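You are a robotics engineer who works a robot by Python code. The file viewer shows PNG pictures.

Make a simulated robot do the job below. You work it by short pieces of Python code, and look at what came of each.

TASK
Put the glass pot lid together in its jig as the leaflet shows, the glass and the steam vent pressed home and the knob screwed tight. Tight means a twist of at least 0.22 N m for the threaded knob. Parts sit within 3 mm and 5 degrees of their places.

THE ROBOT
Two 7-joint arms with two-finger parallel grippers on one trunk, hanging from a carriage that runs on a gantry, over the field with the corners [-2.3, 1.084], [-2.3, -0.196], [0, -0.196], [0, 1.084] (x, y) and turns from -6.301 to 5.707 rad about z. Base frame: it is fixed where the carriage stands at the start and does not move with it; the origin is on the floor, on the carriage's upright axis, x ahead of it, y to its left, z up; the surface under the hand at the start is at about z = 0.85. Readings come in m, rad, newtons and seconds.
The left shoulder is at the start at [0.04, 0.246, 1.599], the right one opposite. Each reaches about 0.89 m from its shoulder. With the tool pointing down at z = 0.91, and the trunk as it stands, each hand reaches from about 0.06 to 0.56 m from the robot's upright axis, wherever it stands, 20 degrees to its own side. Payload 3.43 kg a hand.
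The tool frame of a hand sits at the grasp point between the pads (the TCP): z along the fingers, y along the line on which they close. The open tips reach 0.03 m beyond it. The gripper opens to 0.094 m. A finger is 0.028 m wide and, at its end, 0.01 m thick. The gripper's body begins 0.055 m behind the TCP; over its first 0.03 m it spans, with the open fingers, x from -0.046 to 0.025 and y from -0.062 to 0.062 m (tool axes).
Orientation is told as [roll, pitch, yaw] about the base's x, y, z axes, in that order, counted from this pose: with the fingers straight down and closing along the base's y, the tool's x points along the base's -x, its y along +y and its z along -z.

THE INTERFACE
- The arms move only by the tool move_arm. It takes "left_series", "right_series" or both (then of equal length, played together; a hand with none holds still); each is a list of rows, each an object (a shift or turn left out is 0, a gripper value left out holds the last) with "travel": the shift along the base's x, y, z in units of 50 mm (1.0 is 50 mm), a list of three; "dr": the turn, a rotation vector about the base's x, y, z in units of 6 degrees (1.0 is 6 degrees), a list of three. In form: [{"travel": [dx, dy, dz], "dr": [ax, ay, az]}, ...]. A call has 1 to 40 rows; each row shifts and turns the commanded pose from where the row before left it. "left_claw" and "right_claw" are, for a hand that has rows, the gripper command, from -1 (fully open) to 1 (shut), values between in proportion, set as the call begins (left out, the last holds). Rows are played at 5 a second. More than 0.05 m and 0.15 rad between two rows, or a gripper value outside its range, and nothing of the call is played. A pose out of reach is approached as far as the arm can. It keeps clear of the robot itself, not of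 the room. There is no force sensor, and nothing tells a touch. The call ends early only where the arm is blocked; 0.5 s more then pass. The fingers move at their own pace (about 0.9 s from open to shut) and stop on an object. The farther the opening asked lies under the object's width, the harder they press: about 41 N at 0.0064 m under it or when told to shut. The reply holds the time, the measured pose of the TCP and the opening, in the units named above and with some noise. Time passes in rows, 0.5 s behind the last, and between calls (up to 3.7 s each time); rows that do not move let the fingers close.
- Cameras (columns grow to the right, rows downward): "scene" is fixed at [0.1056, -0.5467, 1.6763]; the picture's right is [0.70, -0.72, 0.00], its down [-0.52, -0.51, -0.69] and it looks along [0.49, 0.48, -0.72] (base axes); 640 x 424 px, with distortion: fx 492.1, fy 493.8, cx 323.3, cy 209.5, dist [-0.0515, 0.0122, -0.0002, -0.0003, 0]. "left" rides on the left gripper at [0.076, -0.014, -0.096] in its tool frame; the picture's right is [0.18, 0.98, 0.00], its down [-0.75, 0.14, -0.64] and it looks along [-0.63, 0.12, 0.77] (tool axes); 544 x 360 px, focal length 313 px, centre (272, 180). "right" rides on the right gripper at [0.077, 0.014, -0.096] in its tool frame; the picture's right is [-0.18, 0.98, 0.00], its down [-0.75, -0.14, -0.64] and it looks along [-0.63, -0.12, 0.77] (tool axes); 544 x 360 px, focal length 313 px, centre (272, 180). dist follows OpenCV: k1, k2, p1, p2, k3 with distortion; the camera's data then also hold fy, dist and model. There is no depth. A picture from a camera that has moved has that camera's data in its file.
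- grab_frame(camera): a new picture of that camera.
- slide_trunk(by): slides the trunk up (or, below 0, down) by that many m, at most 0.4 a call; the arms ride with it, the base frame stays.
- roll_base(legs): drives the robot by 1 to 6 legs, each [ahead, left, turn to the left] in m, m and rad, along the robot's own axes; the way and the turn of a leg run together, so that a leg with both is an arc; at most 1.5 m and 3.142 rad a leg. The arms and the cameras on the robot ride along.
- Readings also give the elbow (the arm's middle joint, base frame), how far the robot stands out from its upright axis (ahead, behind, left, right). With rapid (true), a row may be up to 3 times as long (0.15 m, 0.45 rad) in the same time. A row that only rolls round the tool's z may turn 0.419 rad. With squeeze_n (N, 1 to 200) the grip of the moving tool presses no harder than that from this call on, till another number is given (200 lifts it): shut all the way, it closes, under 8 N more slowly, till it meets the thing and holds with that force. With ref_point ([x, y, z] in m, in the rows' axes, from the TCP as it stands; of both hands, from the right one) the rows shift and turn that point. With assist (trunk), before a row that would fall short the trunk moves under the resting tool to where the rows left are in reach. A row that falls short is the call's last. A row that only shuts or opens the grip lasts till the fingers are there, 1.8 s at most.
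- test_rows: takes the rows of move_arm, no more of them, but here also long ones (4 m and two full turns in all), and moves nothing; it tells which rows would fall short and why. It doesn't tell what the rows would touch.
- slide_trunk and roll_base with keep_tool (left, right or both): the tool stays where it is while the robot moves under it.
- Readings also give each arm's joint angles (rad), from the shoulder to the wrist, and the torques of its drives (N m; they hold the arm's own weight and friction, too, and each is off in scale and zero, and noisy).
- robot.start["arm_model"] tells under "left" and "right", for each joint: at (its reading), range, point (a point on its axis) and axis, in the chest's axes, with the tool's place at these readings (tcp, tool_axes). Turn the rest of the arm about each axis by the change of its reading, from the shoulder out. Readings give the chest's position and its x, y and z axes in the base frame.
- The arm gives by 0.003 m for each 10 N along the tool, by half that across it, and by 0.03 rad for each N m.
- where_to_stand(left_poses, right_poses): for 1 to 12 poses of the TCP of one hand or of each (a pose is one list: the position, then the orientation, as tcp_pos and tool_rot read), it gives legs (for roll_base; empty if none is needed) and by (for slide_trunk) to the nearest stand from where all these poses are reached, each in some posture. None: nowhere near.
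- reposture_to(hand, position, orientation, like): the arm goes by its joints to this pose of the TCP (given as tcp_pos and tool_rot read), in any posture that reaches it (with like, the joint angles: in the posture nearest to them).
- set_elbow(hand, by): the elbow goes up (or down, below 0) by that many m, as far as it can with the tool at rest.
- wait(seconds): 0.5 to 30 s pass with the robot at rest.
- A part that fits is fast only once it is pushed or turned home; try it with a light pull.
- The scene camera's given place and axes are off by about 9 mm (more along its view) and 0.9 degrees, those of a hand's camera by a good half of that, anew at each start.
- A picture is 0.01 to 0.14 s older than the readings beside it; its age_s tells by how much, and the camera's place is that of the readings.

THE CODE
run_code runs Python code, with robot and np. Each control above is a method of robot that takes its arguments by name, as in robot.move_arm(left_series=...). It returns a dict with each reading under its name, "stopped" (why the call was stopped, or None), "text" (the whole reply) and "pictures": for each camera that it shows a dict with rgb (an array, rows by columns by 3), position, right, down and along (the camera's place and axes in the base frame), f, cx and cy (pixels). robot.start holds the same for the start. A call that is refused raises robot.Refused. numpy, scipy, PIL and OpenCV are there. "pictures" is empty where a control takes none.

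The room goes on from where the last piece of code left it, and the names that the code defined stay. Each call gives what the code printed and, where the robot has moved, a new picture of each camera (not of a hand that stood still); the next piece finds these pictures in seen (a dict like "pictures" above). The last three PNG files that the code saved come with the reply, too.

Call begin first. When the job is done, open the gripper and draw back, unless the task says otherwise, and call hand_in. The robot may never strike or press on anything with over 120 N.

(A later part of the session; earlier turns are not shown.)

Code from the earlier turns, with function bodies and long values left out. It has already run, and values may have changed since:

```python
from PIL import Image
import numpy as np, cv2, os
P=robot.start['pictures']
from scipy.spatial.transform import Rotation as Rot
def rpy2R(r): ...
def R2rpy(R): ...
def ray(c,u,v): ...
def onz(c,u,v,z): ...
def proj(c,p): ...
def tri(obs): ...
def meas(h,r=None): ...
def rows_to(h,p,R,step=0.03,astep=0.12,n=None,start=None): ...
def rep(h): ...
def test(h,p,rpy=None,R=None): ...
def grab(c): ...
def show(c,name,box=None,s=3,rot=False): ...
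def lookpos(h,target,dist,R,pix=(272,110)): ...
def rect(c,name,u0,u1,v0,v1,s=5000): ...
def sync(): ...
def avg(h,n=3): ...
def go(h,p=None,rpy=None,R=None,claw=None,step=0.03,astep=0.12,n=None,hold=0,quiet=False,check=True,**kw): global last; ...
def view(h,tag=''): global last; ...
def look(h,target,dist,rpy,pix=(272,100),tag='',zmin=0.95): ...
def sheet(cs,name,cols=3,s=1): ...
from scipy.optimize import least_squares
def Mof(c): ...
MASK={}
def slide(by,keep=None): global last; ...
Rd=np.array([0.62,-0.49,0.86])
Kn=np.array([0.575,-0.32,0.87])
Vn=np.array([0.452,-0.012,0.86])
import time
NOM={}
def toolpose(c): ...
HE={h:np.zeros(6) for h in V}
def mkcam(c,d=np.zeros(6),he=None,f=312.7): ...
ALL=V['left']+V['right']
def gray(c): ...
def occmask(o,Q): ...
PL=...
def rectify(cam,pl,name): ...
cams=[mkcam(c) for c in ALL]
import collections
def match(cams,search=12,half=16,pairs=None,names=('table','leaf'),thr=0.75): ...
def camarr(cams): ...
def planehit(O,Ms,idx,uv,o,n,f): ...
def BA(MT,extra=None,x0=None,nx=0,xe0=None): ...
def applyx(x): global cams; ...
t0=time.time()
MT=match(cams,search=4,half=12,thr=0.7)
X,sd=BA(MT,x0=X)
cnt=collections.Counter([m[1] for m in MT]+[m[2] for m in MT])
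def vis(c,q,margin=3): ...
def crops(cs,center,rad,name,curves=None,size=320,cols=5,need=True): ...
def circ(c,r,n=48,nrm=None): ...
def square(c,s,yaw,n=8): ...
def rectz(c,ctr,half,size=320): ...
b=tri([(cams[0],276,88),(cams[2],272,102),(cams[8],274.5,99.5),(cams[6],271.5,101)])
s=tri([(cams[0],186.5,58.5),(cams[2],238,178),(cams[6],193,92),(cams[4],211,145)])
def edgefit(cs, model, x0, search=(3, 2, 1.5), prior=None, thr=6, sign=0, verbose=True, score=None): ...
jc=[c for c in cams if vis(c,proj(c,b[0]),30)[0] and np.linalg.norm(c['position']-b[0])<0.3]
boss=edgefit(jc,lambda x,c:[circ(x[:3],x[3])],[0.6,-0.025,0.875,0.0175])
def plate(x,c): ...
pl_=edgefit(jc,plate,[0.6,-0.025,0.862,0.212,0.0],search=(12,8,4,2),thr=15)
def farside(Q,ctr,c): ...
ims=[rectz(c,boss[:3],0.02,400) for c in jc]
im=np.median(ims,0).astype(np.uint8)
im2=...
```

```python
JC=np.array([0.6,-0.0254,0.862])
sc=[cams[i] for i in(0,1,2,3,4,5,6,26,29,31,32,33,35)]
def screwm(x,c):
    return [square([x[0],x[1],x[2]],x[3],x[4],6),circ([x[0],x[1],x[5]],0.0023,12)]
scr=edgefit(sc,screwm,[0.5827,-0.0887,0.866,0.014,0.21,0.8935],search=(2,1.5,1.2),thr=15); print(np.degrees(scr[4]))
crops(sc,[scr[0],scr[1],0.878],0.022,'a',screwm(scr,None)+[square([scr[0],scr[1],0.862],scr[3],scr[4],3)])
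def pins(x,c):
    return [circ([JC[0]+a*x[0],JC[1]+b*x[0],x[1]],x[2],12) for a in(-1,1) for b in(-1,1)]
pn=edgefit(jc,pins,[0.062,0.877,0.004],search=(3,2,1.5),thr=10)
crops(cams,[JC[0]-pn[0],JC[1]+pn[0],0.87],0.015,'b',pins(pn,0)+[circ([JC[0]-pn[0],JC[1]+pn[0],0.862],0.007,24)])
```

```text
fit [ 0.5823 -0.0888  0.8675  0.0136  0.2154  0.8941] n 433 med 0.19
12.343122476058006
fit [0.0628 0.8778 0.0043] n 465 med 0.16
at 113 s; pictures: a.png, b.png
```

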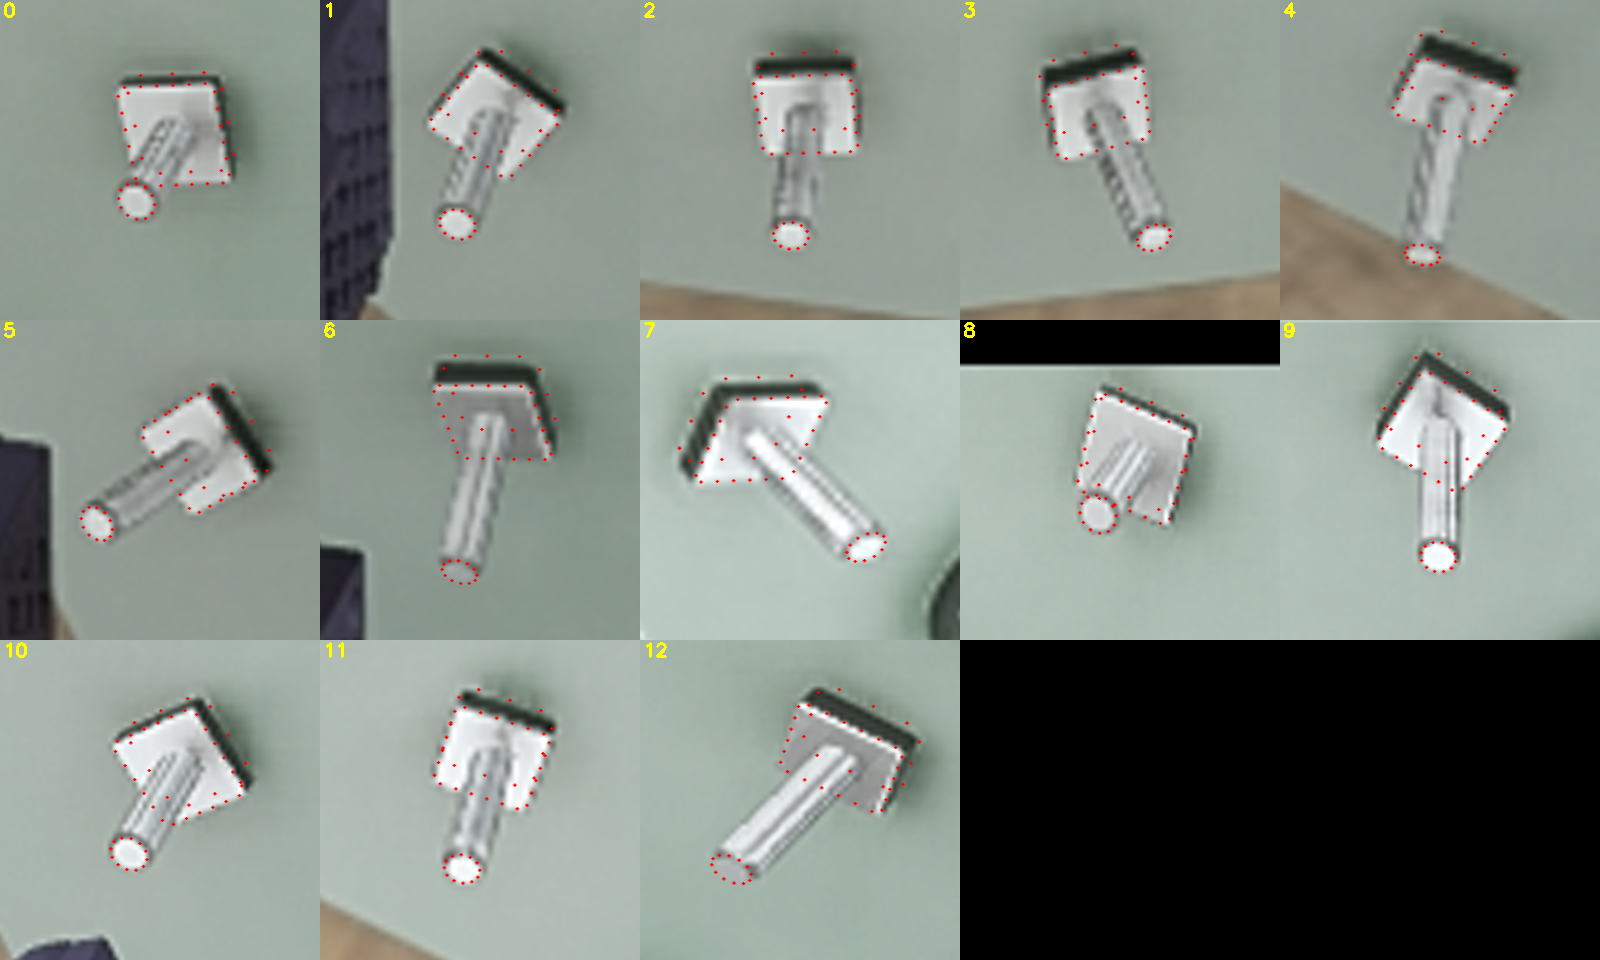

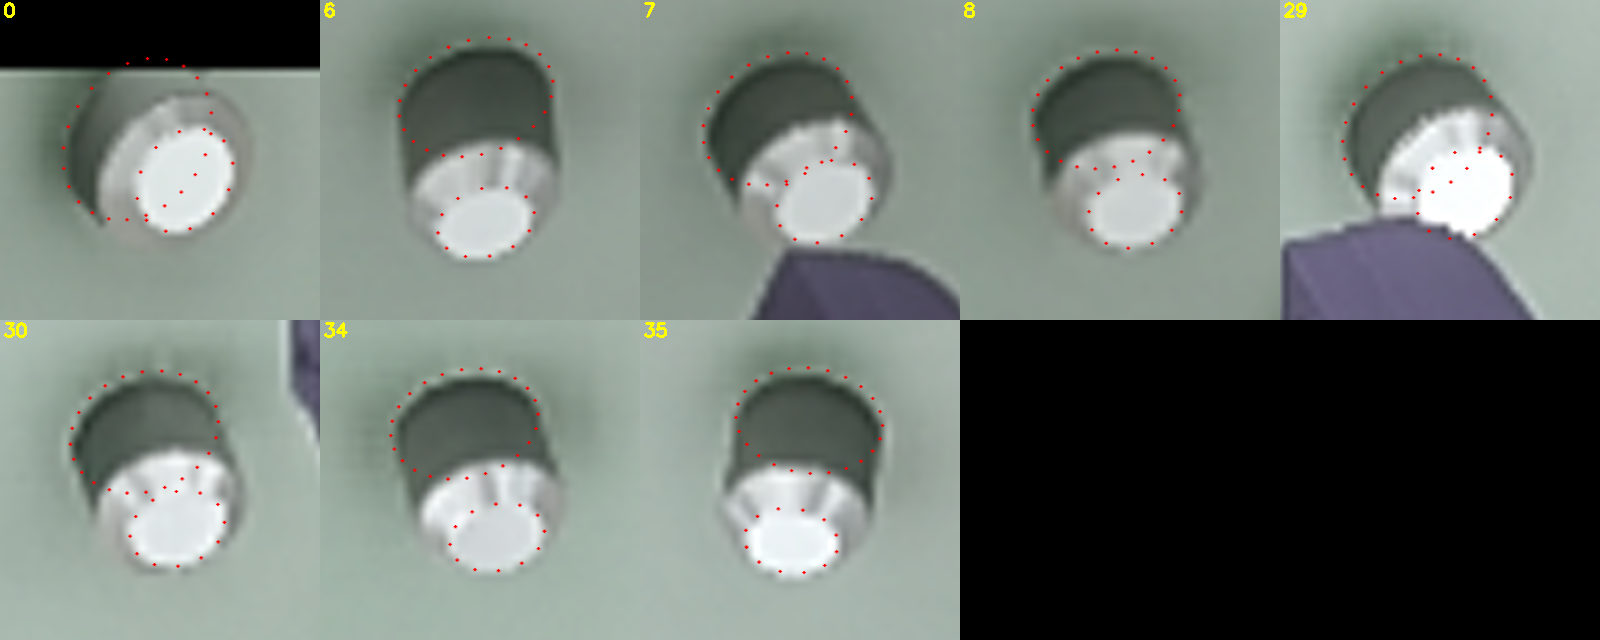

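```python
def blob(c,f,near,rad=40):
    im=c['rgb'].astype(int); m=f(im[...,0],im[...,1],im[...,2])&(MASK[c['h']]>0)
    q=proj(c,near); n,l,st,ce=cv2.connectedComponentsWithStats(m.astype(np.uint8))
    best=None
    for i in range(1,n):
        if st[i,4]>60 and np.linalg.norm(ce[i]-q)<rad and (best is None or st[i,4]>st[best,4]): best=i
    return None if best is None else ce[best]
def loc(f,near,cs):
    ob=[(c,*u) for c in cs if vis(c,proj(c,near),25)[0] and (near-c['position'])@c['along']>0 for u in [blob(c,f,near)] if u is not None]
    p,r=tri(ob); print(p,len(ob),np.abs(r).max()); return p,[o[0] for o in ob]
isblue=lambda r,g,b:(b>r+50)&(b>150)
isred=lambda r,g,b:(r>g+70)&(abs(g-b)<25)
isor=lambda r,g,b:(r>g+55)&(r>b+100)
isblk=lambda r,g,b:(r<110)&(g<100)&(abs(r-b)<18)
pb,cb=loc(isblue,np.array([0.5,-0.34,0.88]),cams[15:])
pr,cr=loc(isred,Rd,cams[15:])
pv,cvn=loc(isor,Vn,cams)
pk,ck=loc(isblk,Kn+[0,0,0.01],cams[15:])
crops(cb,pb,0.02,'a',[circ(pb,0.011,24)])
crops(cvn,pv,0.015,'b',[circ(pv,0.007,24)])
crops(cams[15:29],pk,0.035,'c',[circ(pk,0.021,24)])
```

```text
[ 0.5052 -0.3354  0.8734] 6 0.3
[ 0.626  -0.4937  0.851 ] 7 5.2
[0.4524 0.0011 0.8567] 7 2.2
[ 0.5739 -0.3207  0.8615] 8 5.5
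at 113 s; pictures: a.png, b.png, c.png
```

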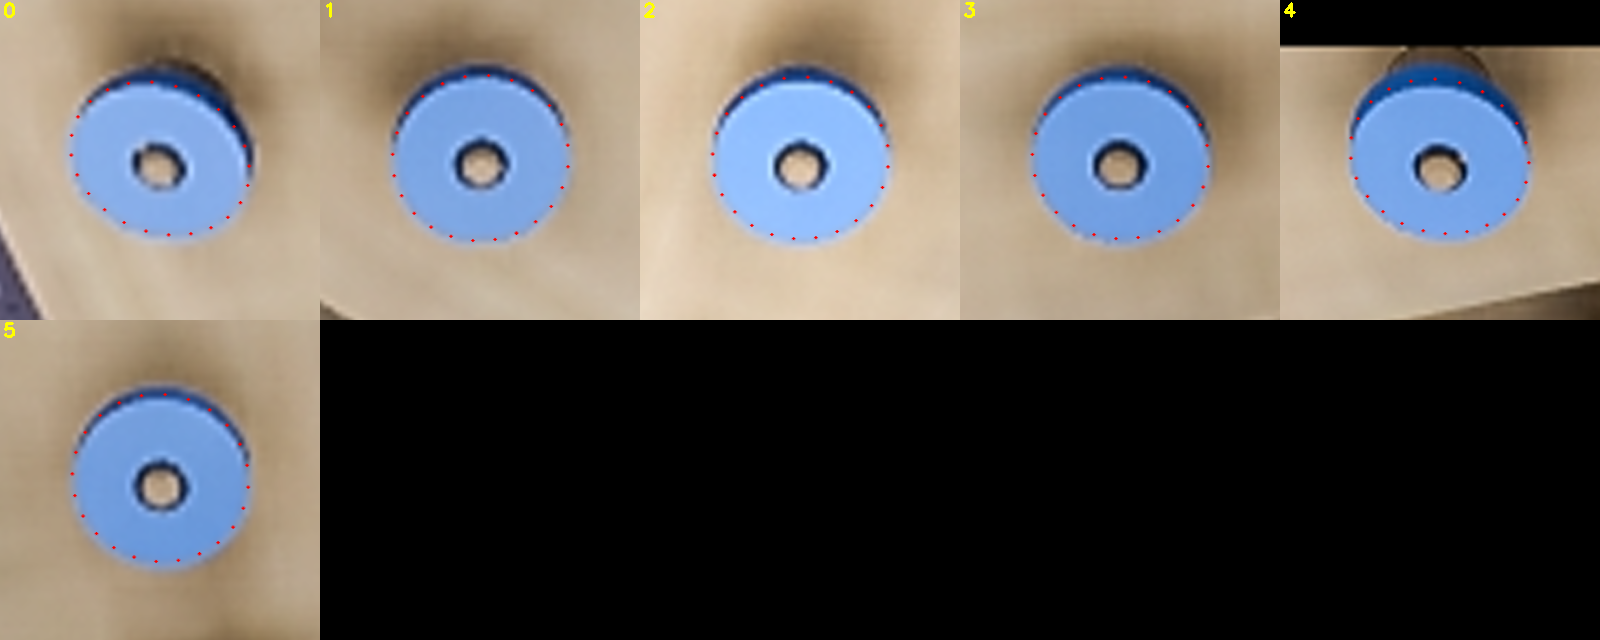

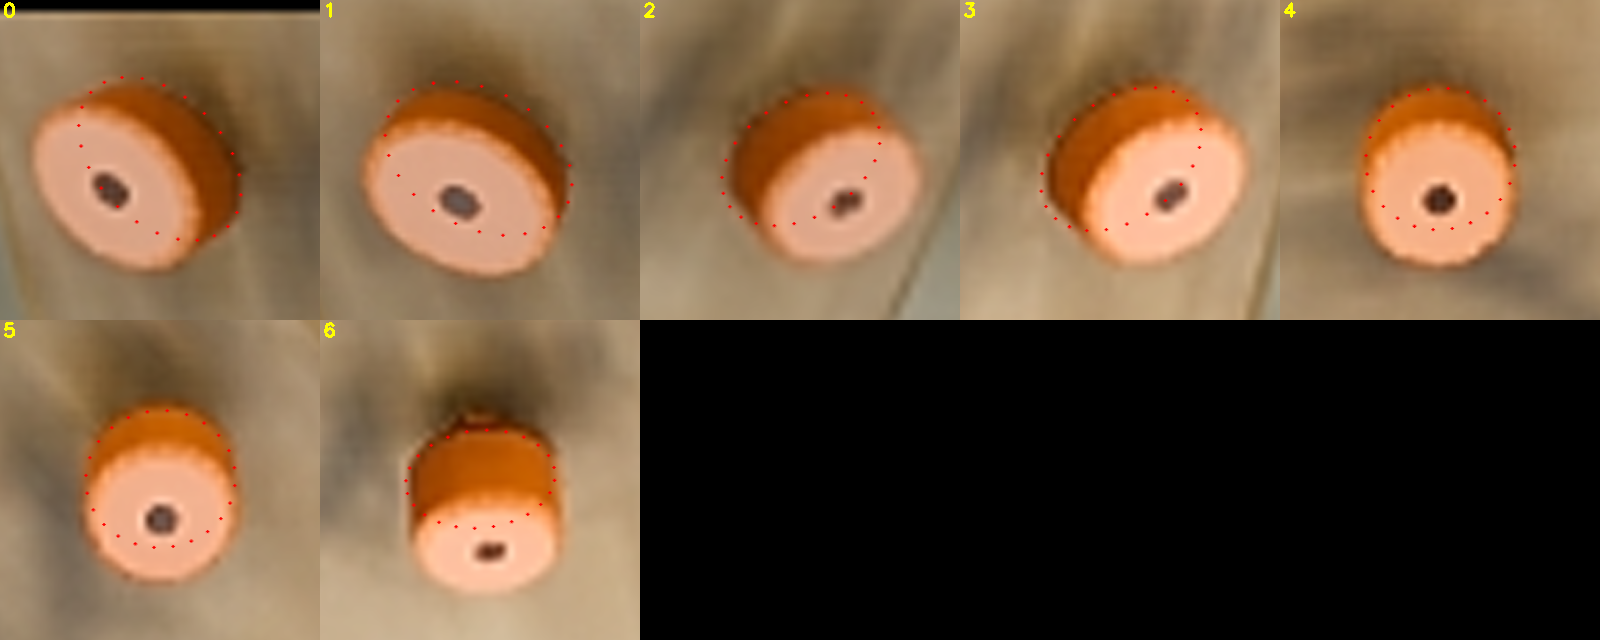

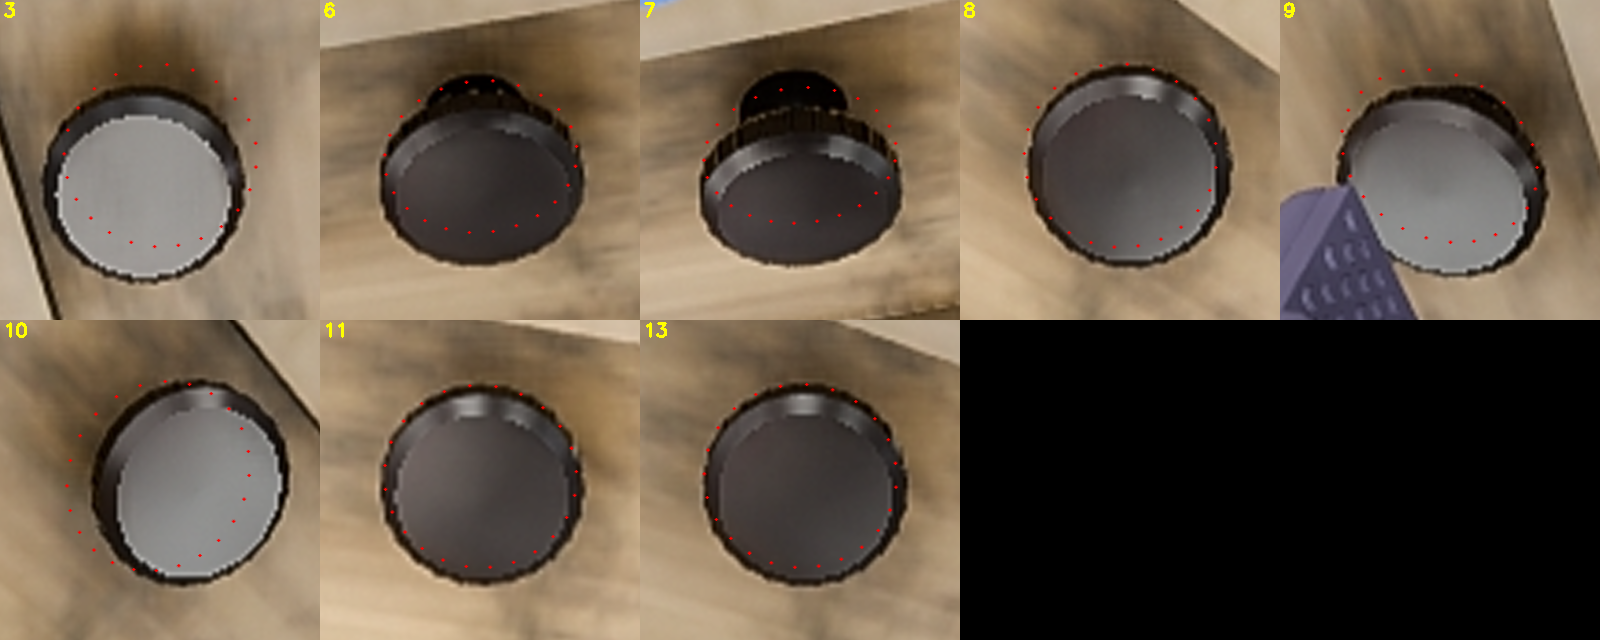

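```python
def near(Q,ctr,c,k=0.2):
    d=(c['position']-np.array(ctr))[:2]; d/=np.linalg.norm(d); e=(Q-ctr)[:,:2]; return (e@d)/np.linalg.norm(e,axis=1)>k
def far(Q,ctr,c,k=0.2):
    d=(c['position']-np.array(ctr))[:2]; d/=np.linalg.norm(d); e=(Q-ctr)[:,:2]; return (e@d)/np.linalg.norm(e,axis=1)<-k
def ncirc(ctr,r,c,n=36,k=0.2): Q=circ(ctr,r,n); return (Q,near(Q,ctr,c,k))
def fcirc(ctr,r,c,n=36,k=0.2): Q=circ(ctr,r,n); return (Q,far(Q,ctr,c,k))
def draw(model,x): return lambda c:[(a[0][a[1]] if isinstance(a,tuple) else a) for a in model(x,c) if not isinstance(a,tuple) or a[1].any()]
wm=lambda x,c:[circ(x[:3],x[3],36),circ(x[:3],x[4],16),ncirc([x[0],x[1],x[5]],x[3],c)]
wash=edgefit(cb,wm,[0.5052,-0.3354,0.8755,0.011,0.0033,0.8715],search=(1.5,1.2))
vm=lambda x,c:[circ(x[:3],0.0014,10),fcirc([x[0],x[1],x[2]-0.001],x[3],c),ncirc([x[0],x[1],x[4]],x[3],c)]
vent=edgefit(cvn,vm,[0.4524,0.0011,0.866,0.007,0.856],search=(3,2,1.5))
km=lambda x,c:[circ(x[:3],x[3]),fcirc([x[0],x[1],x[5]],x[4],c),ncirc([x[0],x[1],x[6]],x[4],c)]
kc=[cams[15+i] for i in(3,6,7,8,9,10,11,13)]
knob=edgefit(kc,km,[0.573,-0.3215,0.879,0.0175,0.021,0.876,0.870],search=(4,3,2,1.5))
rm=lambda x,c:[circ(x[:3],x[3],16),fcirc([x[0],x[1],x[5]],x[4],c),ncirc([x[0],x[1],x[6]],x[4],c)]
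rc=[c for c in cams[15:] if vis(c,proj(c,pr),25)[0] and (pr-c['position'])@c['along']>0]
red=edgefit(rc,rm,[0.624,-0.493,0.859,0.0033,0.025,0.856,0.851],search=(5,3,2,1.5))
crops(kc,[knob[0],knob[1],0.868],0.03,'a',lambda c:draw(km,knob)(c)+[circ([knob[0],knob[1],0.851],0.011,20)])
crops(rc,red[:3],0.033,'b',draw(rm,red))
crops(cvn,vent[:3]-[0,0,0.006],0.014,'c',lambda c:draw(vm,vent)(c)+[circ([vent[0],vent[1],0.851],0.003,12)])
```

```text
fit [ 0.5052 -0.3353  0.8747  0.011   0.0033  0.8746] n 401 med 0.13
fit [0.4522 0.0006 0.8656 0.0068 0.8565] n 294 med 0.2
fit [ 0.5702 -0.3207  0.8794  0.018   0.021   0.8767  0.8708] n 548 med 0.18
fit [ 0.6254 -0.4919  0.86    0.0034  0.0249  0.8569  0.8568] n 295 med 0.07
at 113 s; pictures: a.png, b.png, c.png
```

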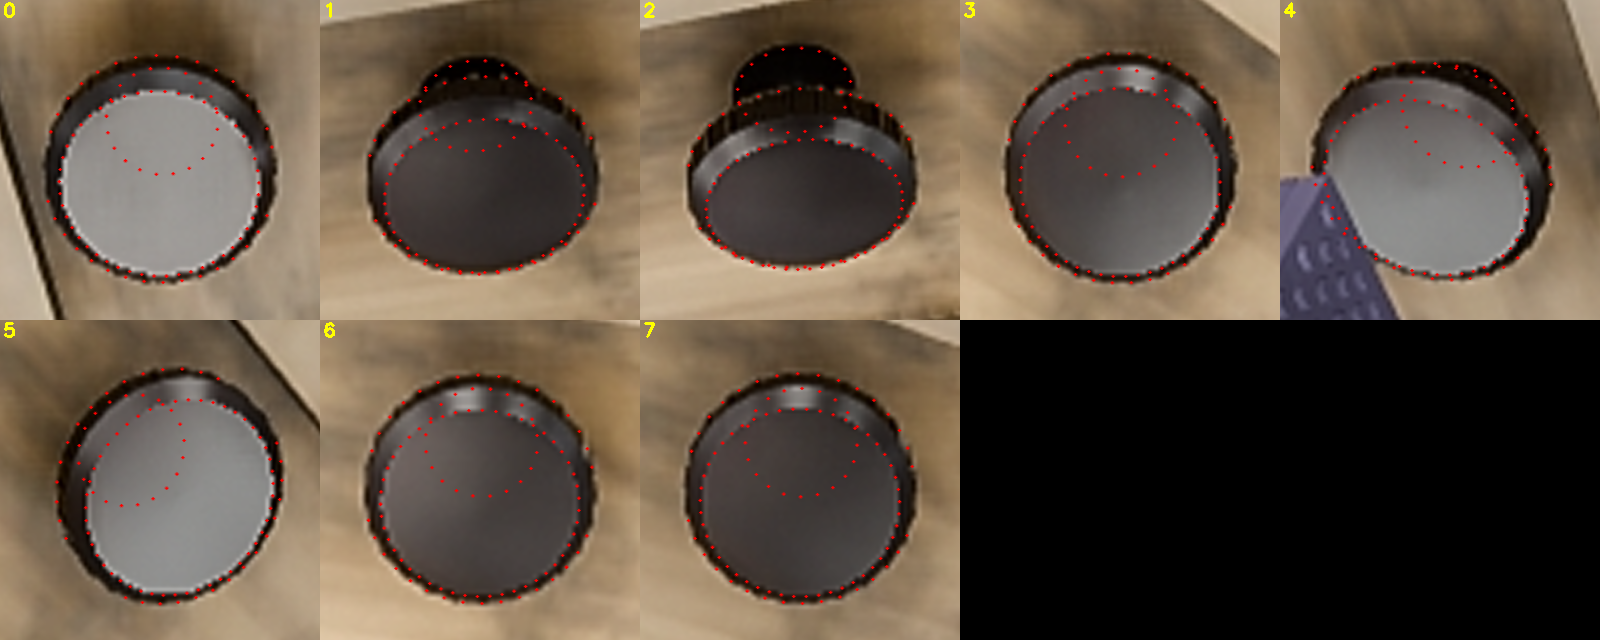

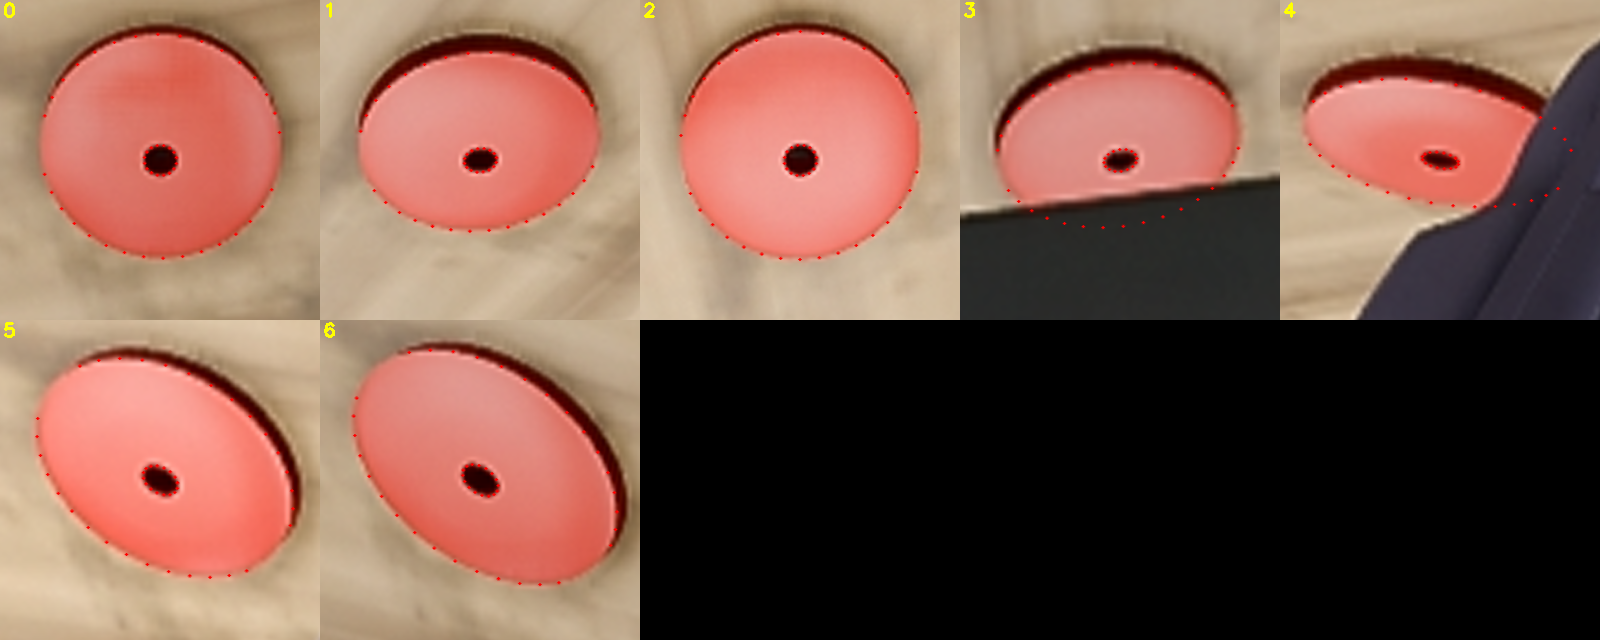

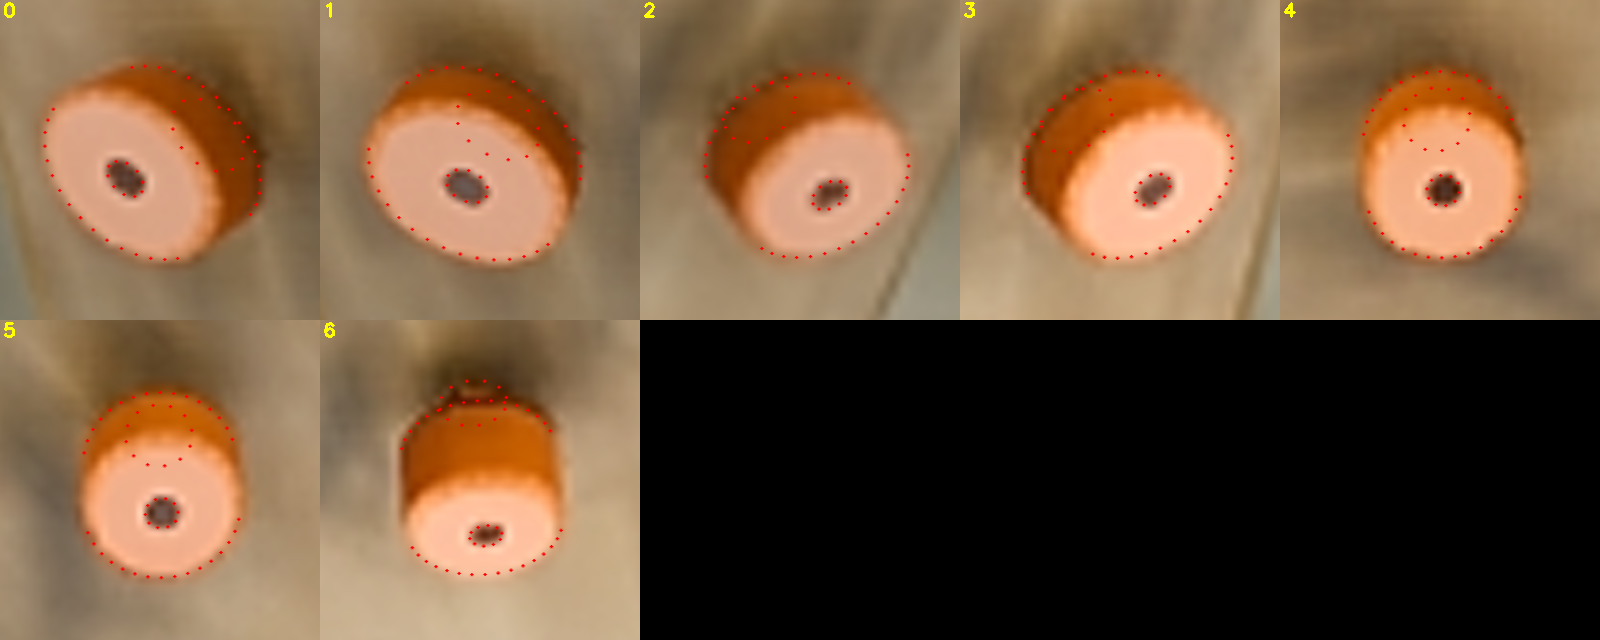

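```python
gc=cams[9:15]
hole=tri([(gc[0],271,88),(gc[1],283.5,90.5),(gc[3],278.5,88),(gc[5],255.5,99)]); print(hole)
vh=tri([(gc[3],262,41),(gc[5],197,107.5),(gc[2],332,72)]); print(vh)
gm=lambda x,c:[circ(x[:3],x[3],120)]
gl=edgefit(gc,gm,[hole[0][0],hole[0][1],0.882,0.075],search=(8,5,3,2),thr=5)
crops(gc,gl[:3],0.09,'a',gm(gl,0)+[circ(hole[0],0.0035,12),circ(vh[0],0.003,12)],size=530,cols=3)
show(cams[27],'b',(160,0,390,160),7,rot=True)
show(cams[36],'c',(150,190,290,250),10,rot=True)
```

```text
(array([0.5801, 0.2446, 0.8992]), [array([-0.1,  0.3]), array([-0.5,  0.3]), array([-0.,  0.]), array([-0.9, -0.8])])
(array([0.5803, 0.2077, 0.8982]), [array([-0.8,  0. ]), array([-0.2, -0.2]), array([-0.1,  0.6])])
fit [0.5811 0.2405 0.8847 0.0745] n 365 med 0.52
at 113 s; pictures: a.png, b.png, c.png
```

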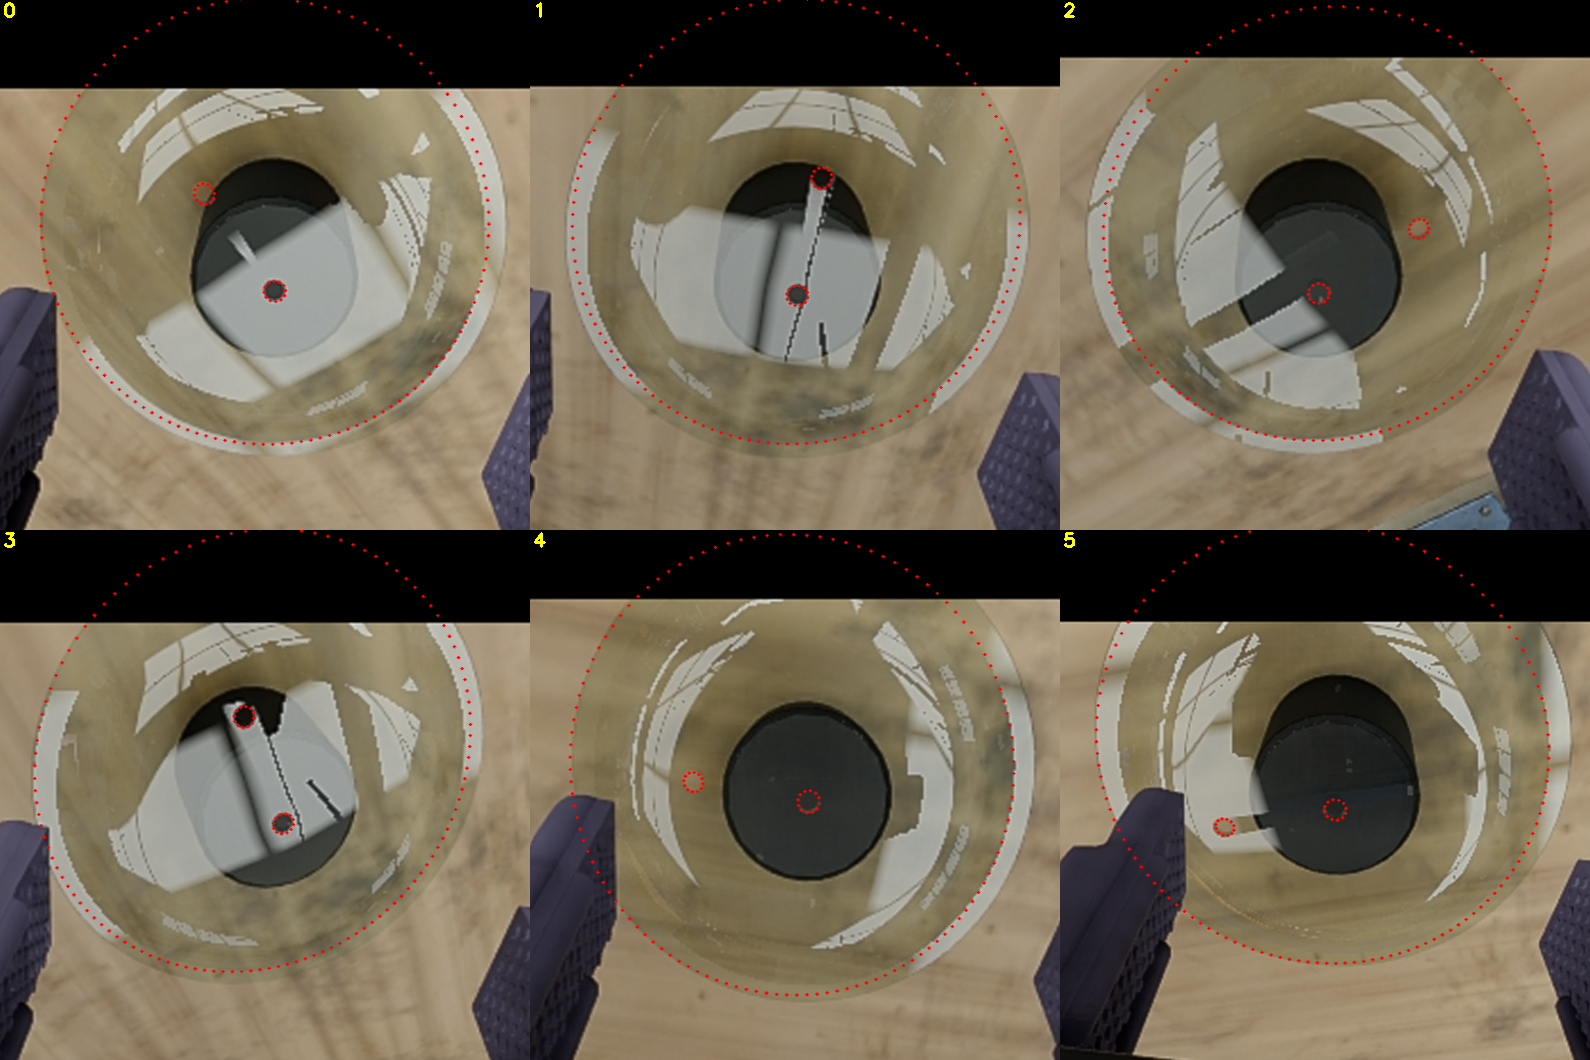

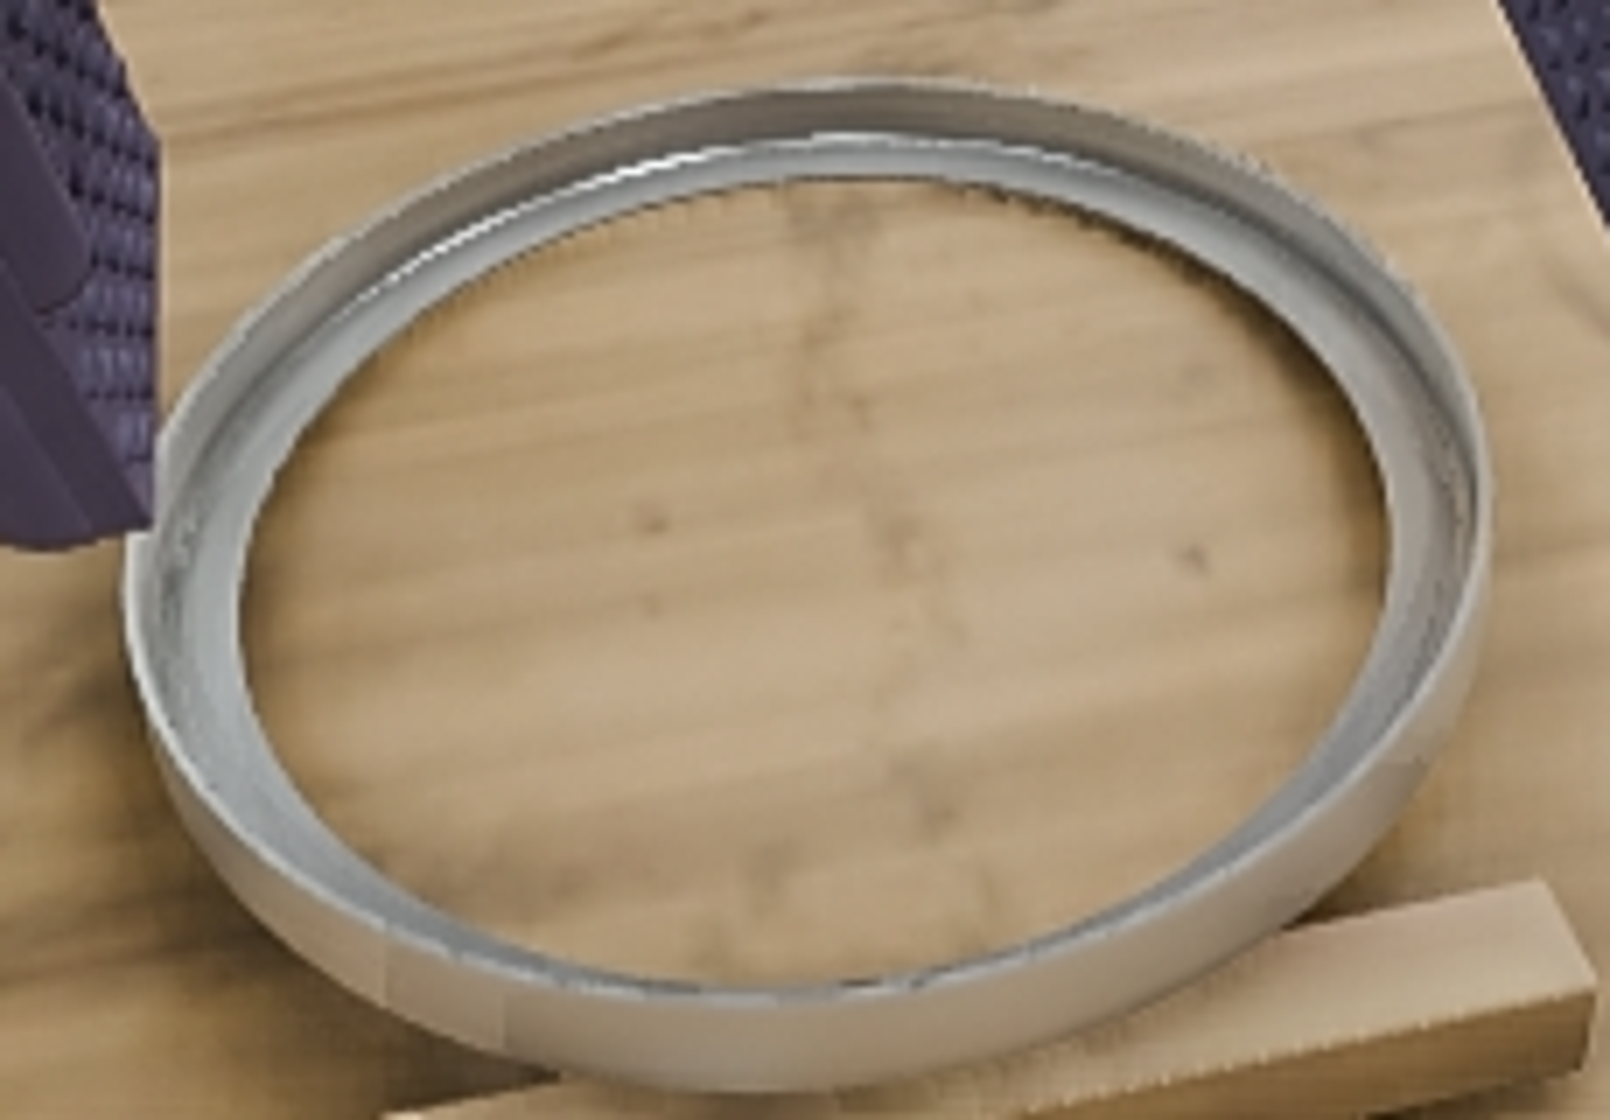

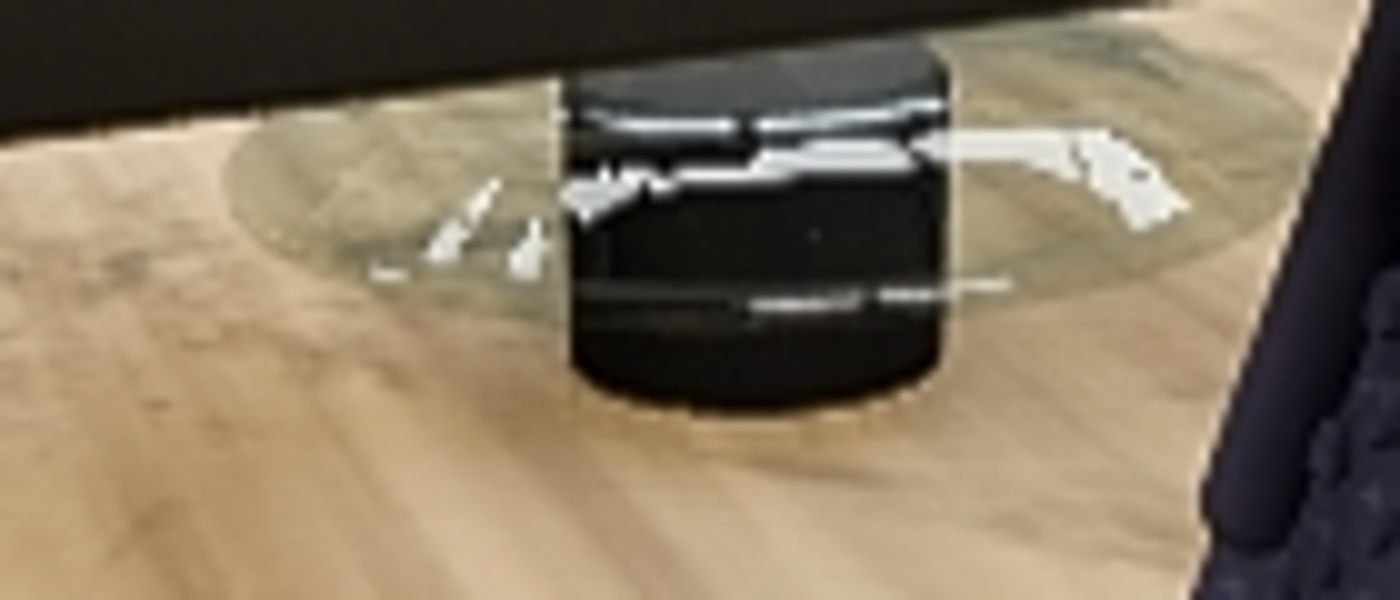

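```python
gm=lambda x,c:[circ(x[:3],x[3],120)]
gl=edgefit(gc,gm,[0.580,0.2446,0.885,0.078],search=(2.5,2,1.5),thr=5)
pm=lambda x,c:[fcirc(x[:3],x[3],c),ncirc([x[0],x[1],0.851],x[3],c)]
ped=edgefit(gc,pm,[0.580,0.2446,0.894,0.025],search=(4,2,1.5),thr=15)
P0=dict(P['left']); 
crops(gc+[cams[36],cams[31]],gl[:3],0.09,'a',lambda c:gm(gl,0)+draw(pm,ped)(c),size=530,cols=3,need=False)
rgc=[cams[i] for i in(16,18,22,27)]
ringm=lambda x,c:[fcirc(x[:3],x[3],c,90,0.0),ncirc([x[0],x[1],0.851],x[3],c,90),fcirc([x[0],x[1],x[5]],x[4],c,90,-0.4)]
print(onz(cams[27],275,72,0.855))
ring=edgefit([cams[27]],ringm,[*onz(cams[27],275,72,0.856)[:2],0.864,0.08,0.070,0.853],search=(5,3,2),prior=[0.01,0.01,0.003,0.003,0.003,0.001],thr=8)
ring=edgefit(rgc,ringm,ring,search=(3,2,1.5),prior=[0.01,0.01,0.003,0.003,0.003,0.001],thr=8)
crops(rgc,ring[:3],0.1,'b',draw(ringm,ring),size=700,cols=2,need=False)
```

```text
fit [0.5802 0.2442 0.885  0.0776] n 492 med 0.2
fit [0.5801 0.2444 0.893  0.0278] n 182 med 0.08
[ 0.8029 -0.3501  0.855 ]
fit [ 0.809  -0.3529  0.8586  0.0821  0.0726  0.8528] n 83 med 0.35
fit [ 0.8114 -0.3537  0.8557  0.0836  0.0717  0.8572] n 265 med 0.32
at 113 s; pictures: a.png, b.png
```

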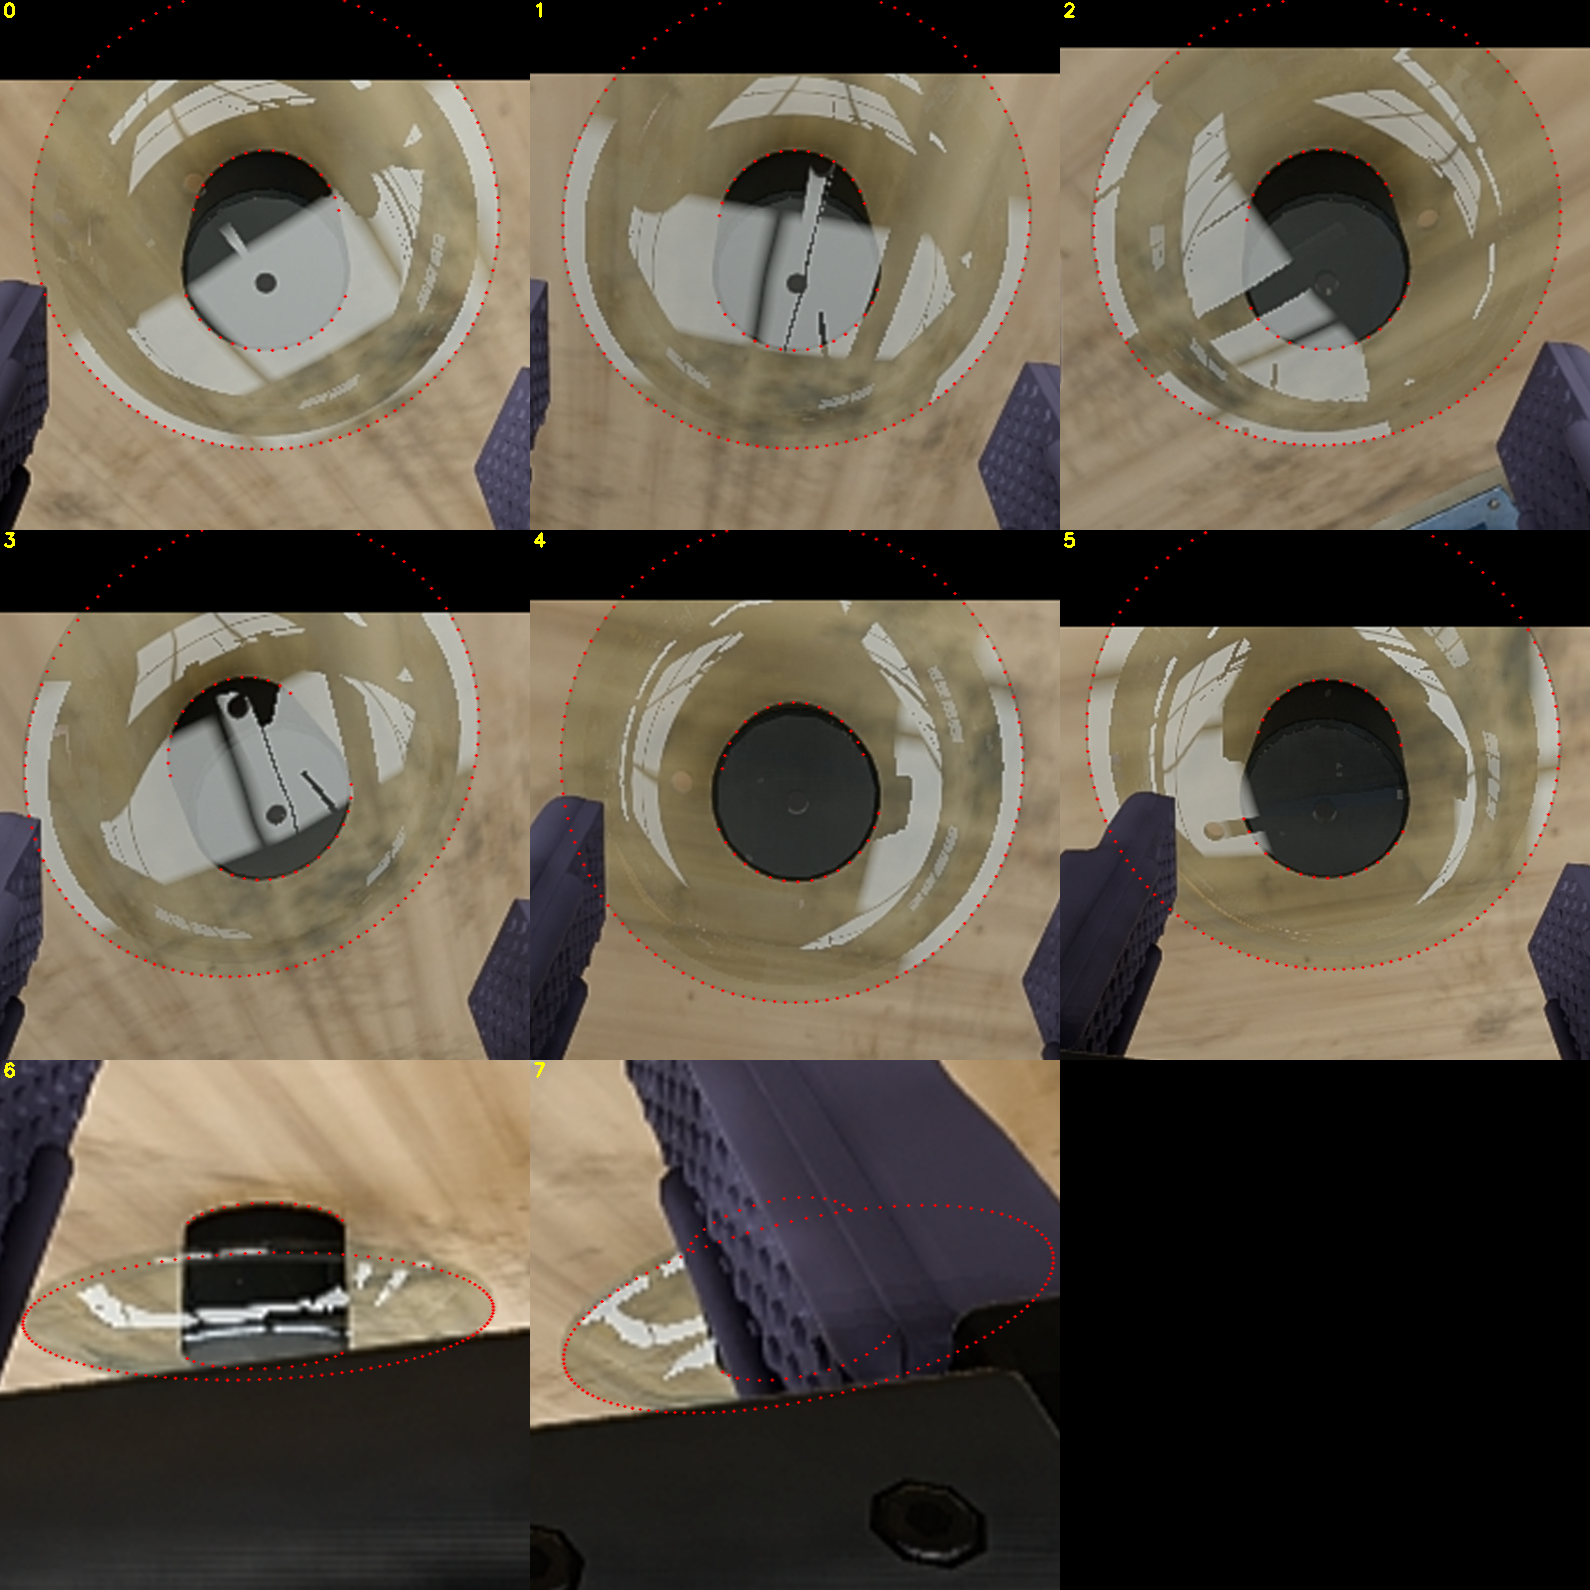

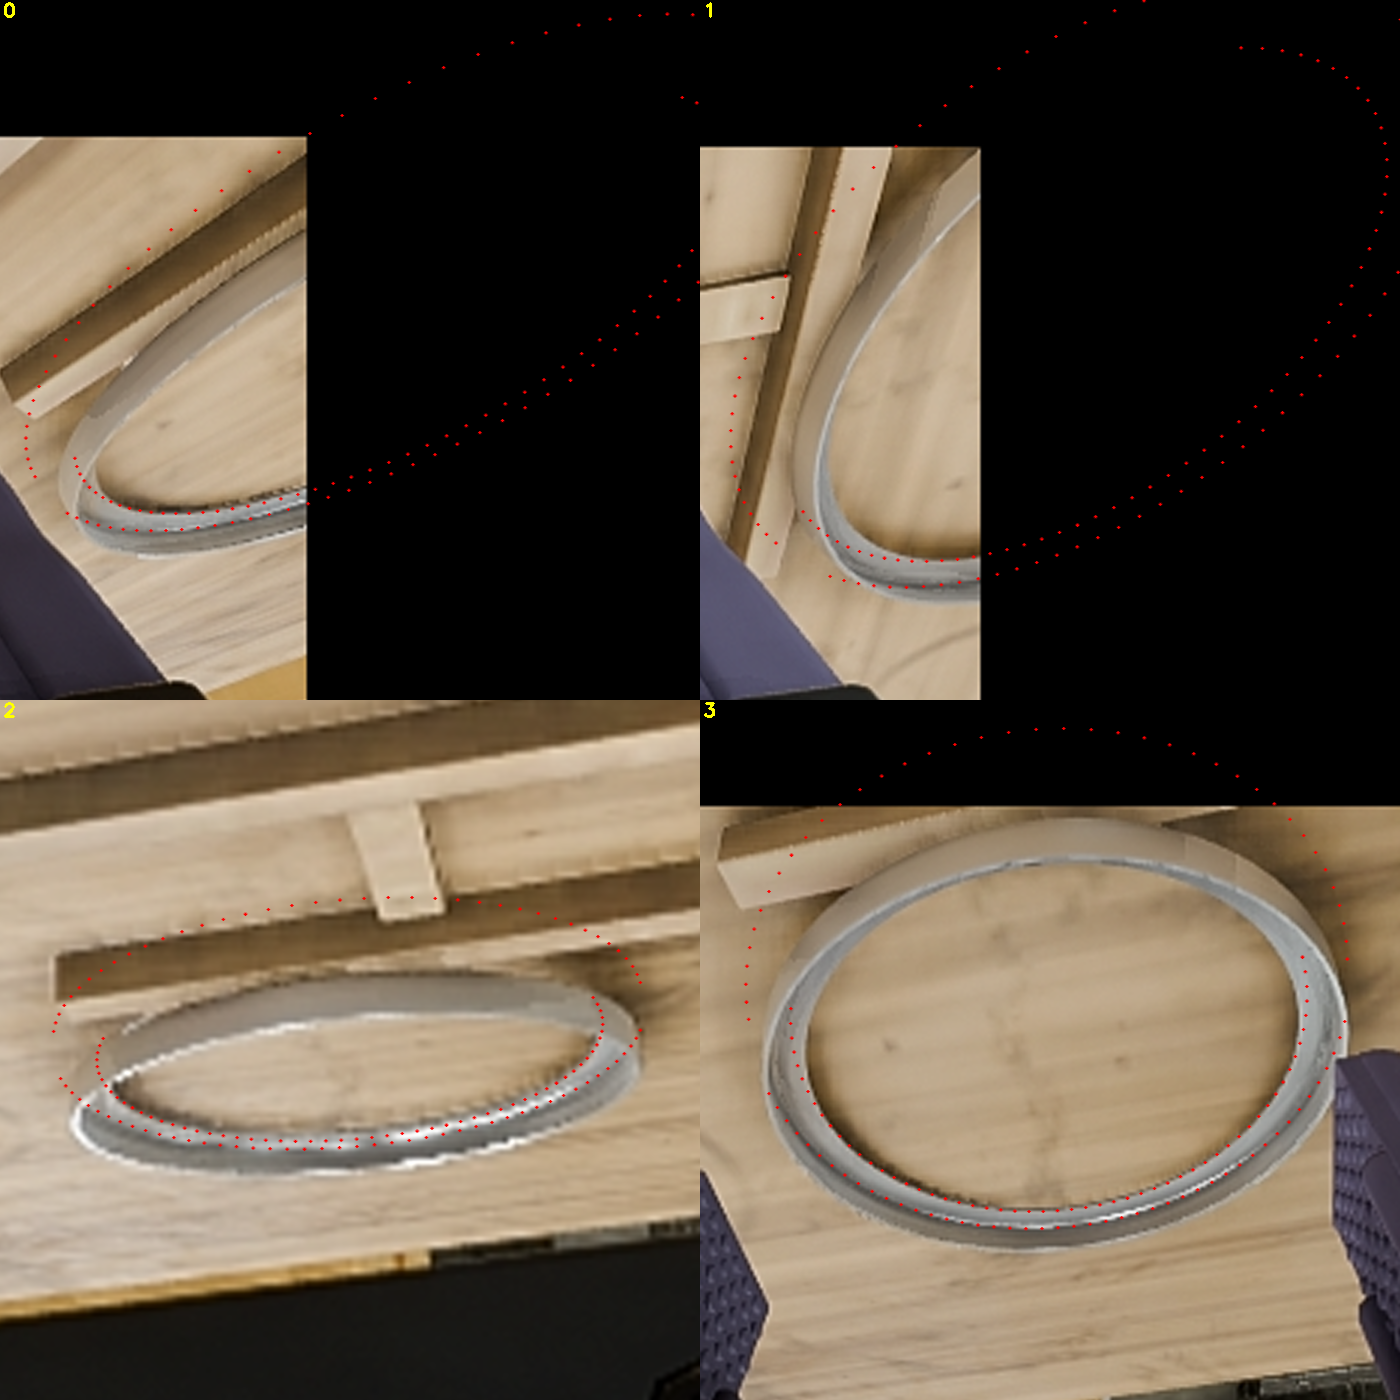

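```python
def toolcam(h):
    t,M=NOM[h]; M2=M@Rot.from_rotvec(HE[h][3:]).as_matrix()
    return dict(position=t+HE[h][:3],right=M2[:,0],down=M2[:,1],along=M2[:,2],f=312.7,cx=271.5,cy=179.5)
ims=[]
for h,c in(('left',cams[0]),('right',cams[32])):
    tc=toolcam(h)
    for y in(-0.047,0.047):
        Xx,Z=np.meshgrid(np.arange(-0.025,0.025,0.000125),np.arange(-0.06,0.04,0.000125))
        q=proj(tc,np.c_[Xx.ravel(),np.full(Xx.size,y),Z.ravel()]).astype(np.float32)
        im=cv2.remap(c['rgb'],q[:,0].reshape(Xx.shape),q[:,1].reshape(Xx.shape),cv2.INTER_CUBIC)
        im=(255*(im/255.)**0.7).astype(np.uint8)
        for x in(-0.014,0,0.014): im[::6,int((x+0.025)/0.000125)]=(255,0,0)
        for z in(0,0.01,0.02,0.03): im[int((z+0.06)/0.000125),::6]=(255,0,0)
        ims.append(im)
Image.fromarray(np.hstack(ims)).save('a.png')
```

```text
at 113 s; pictures: a.png
```

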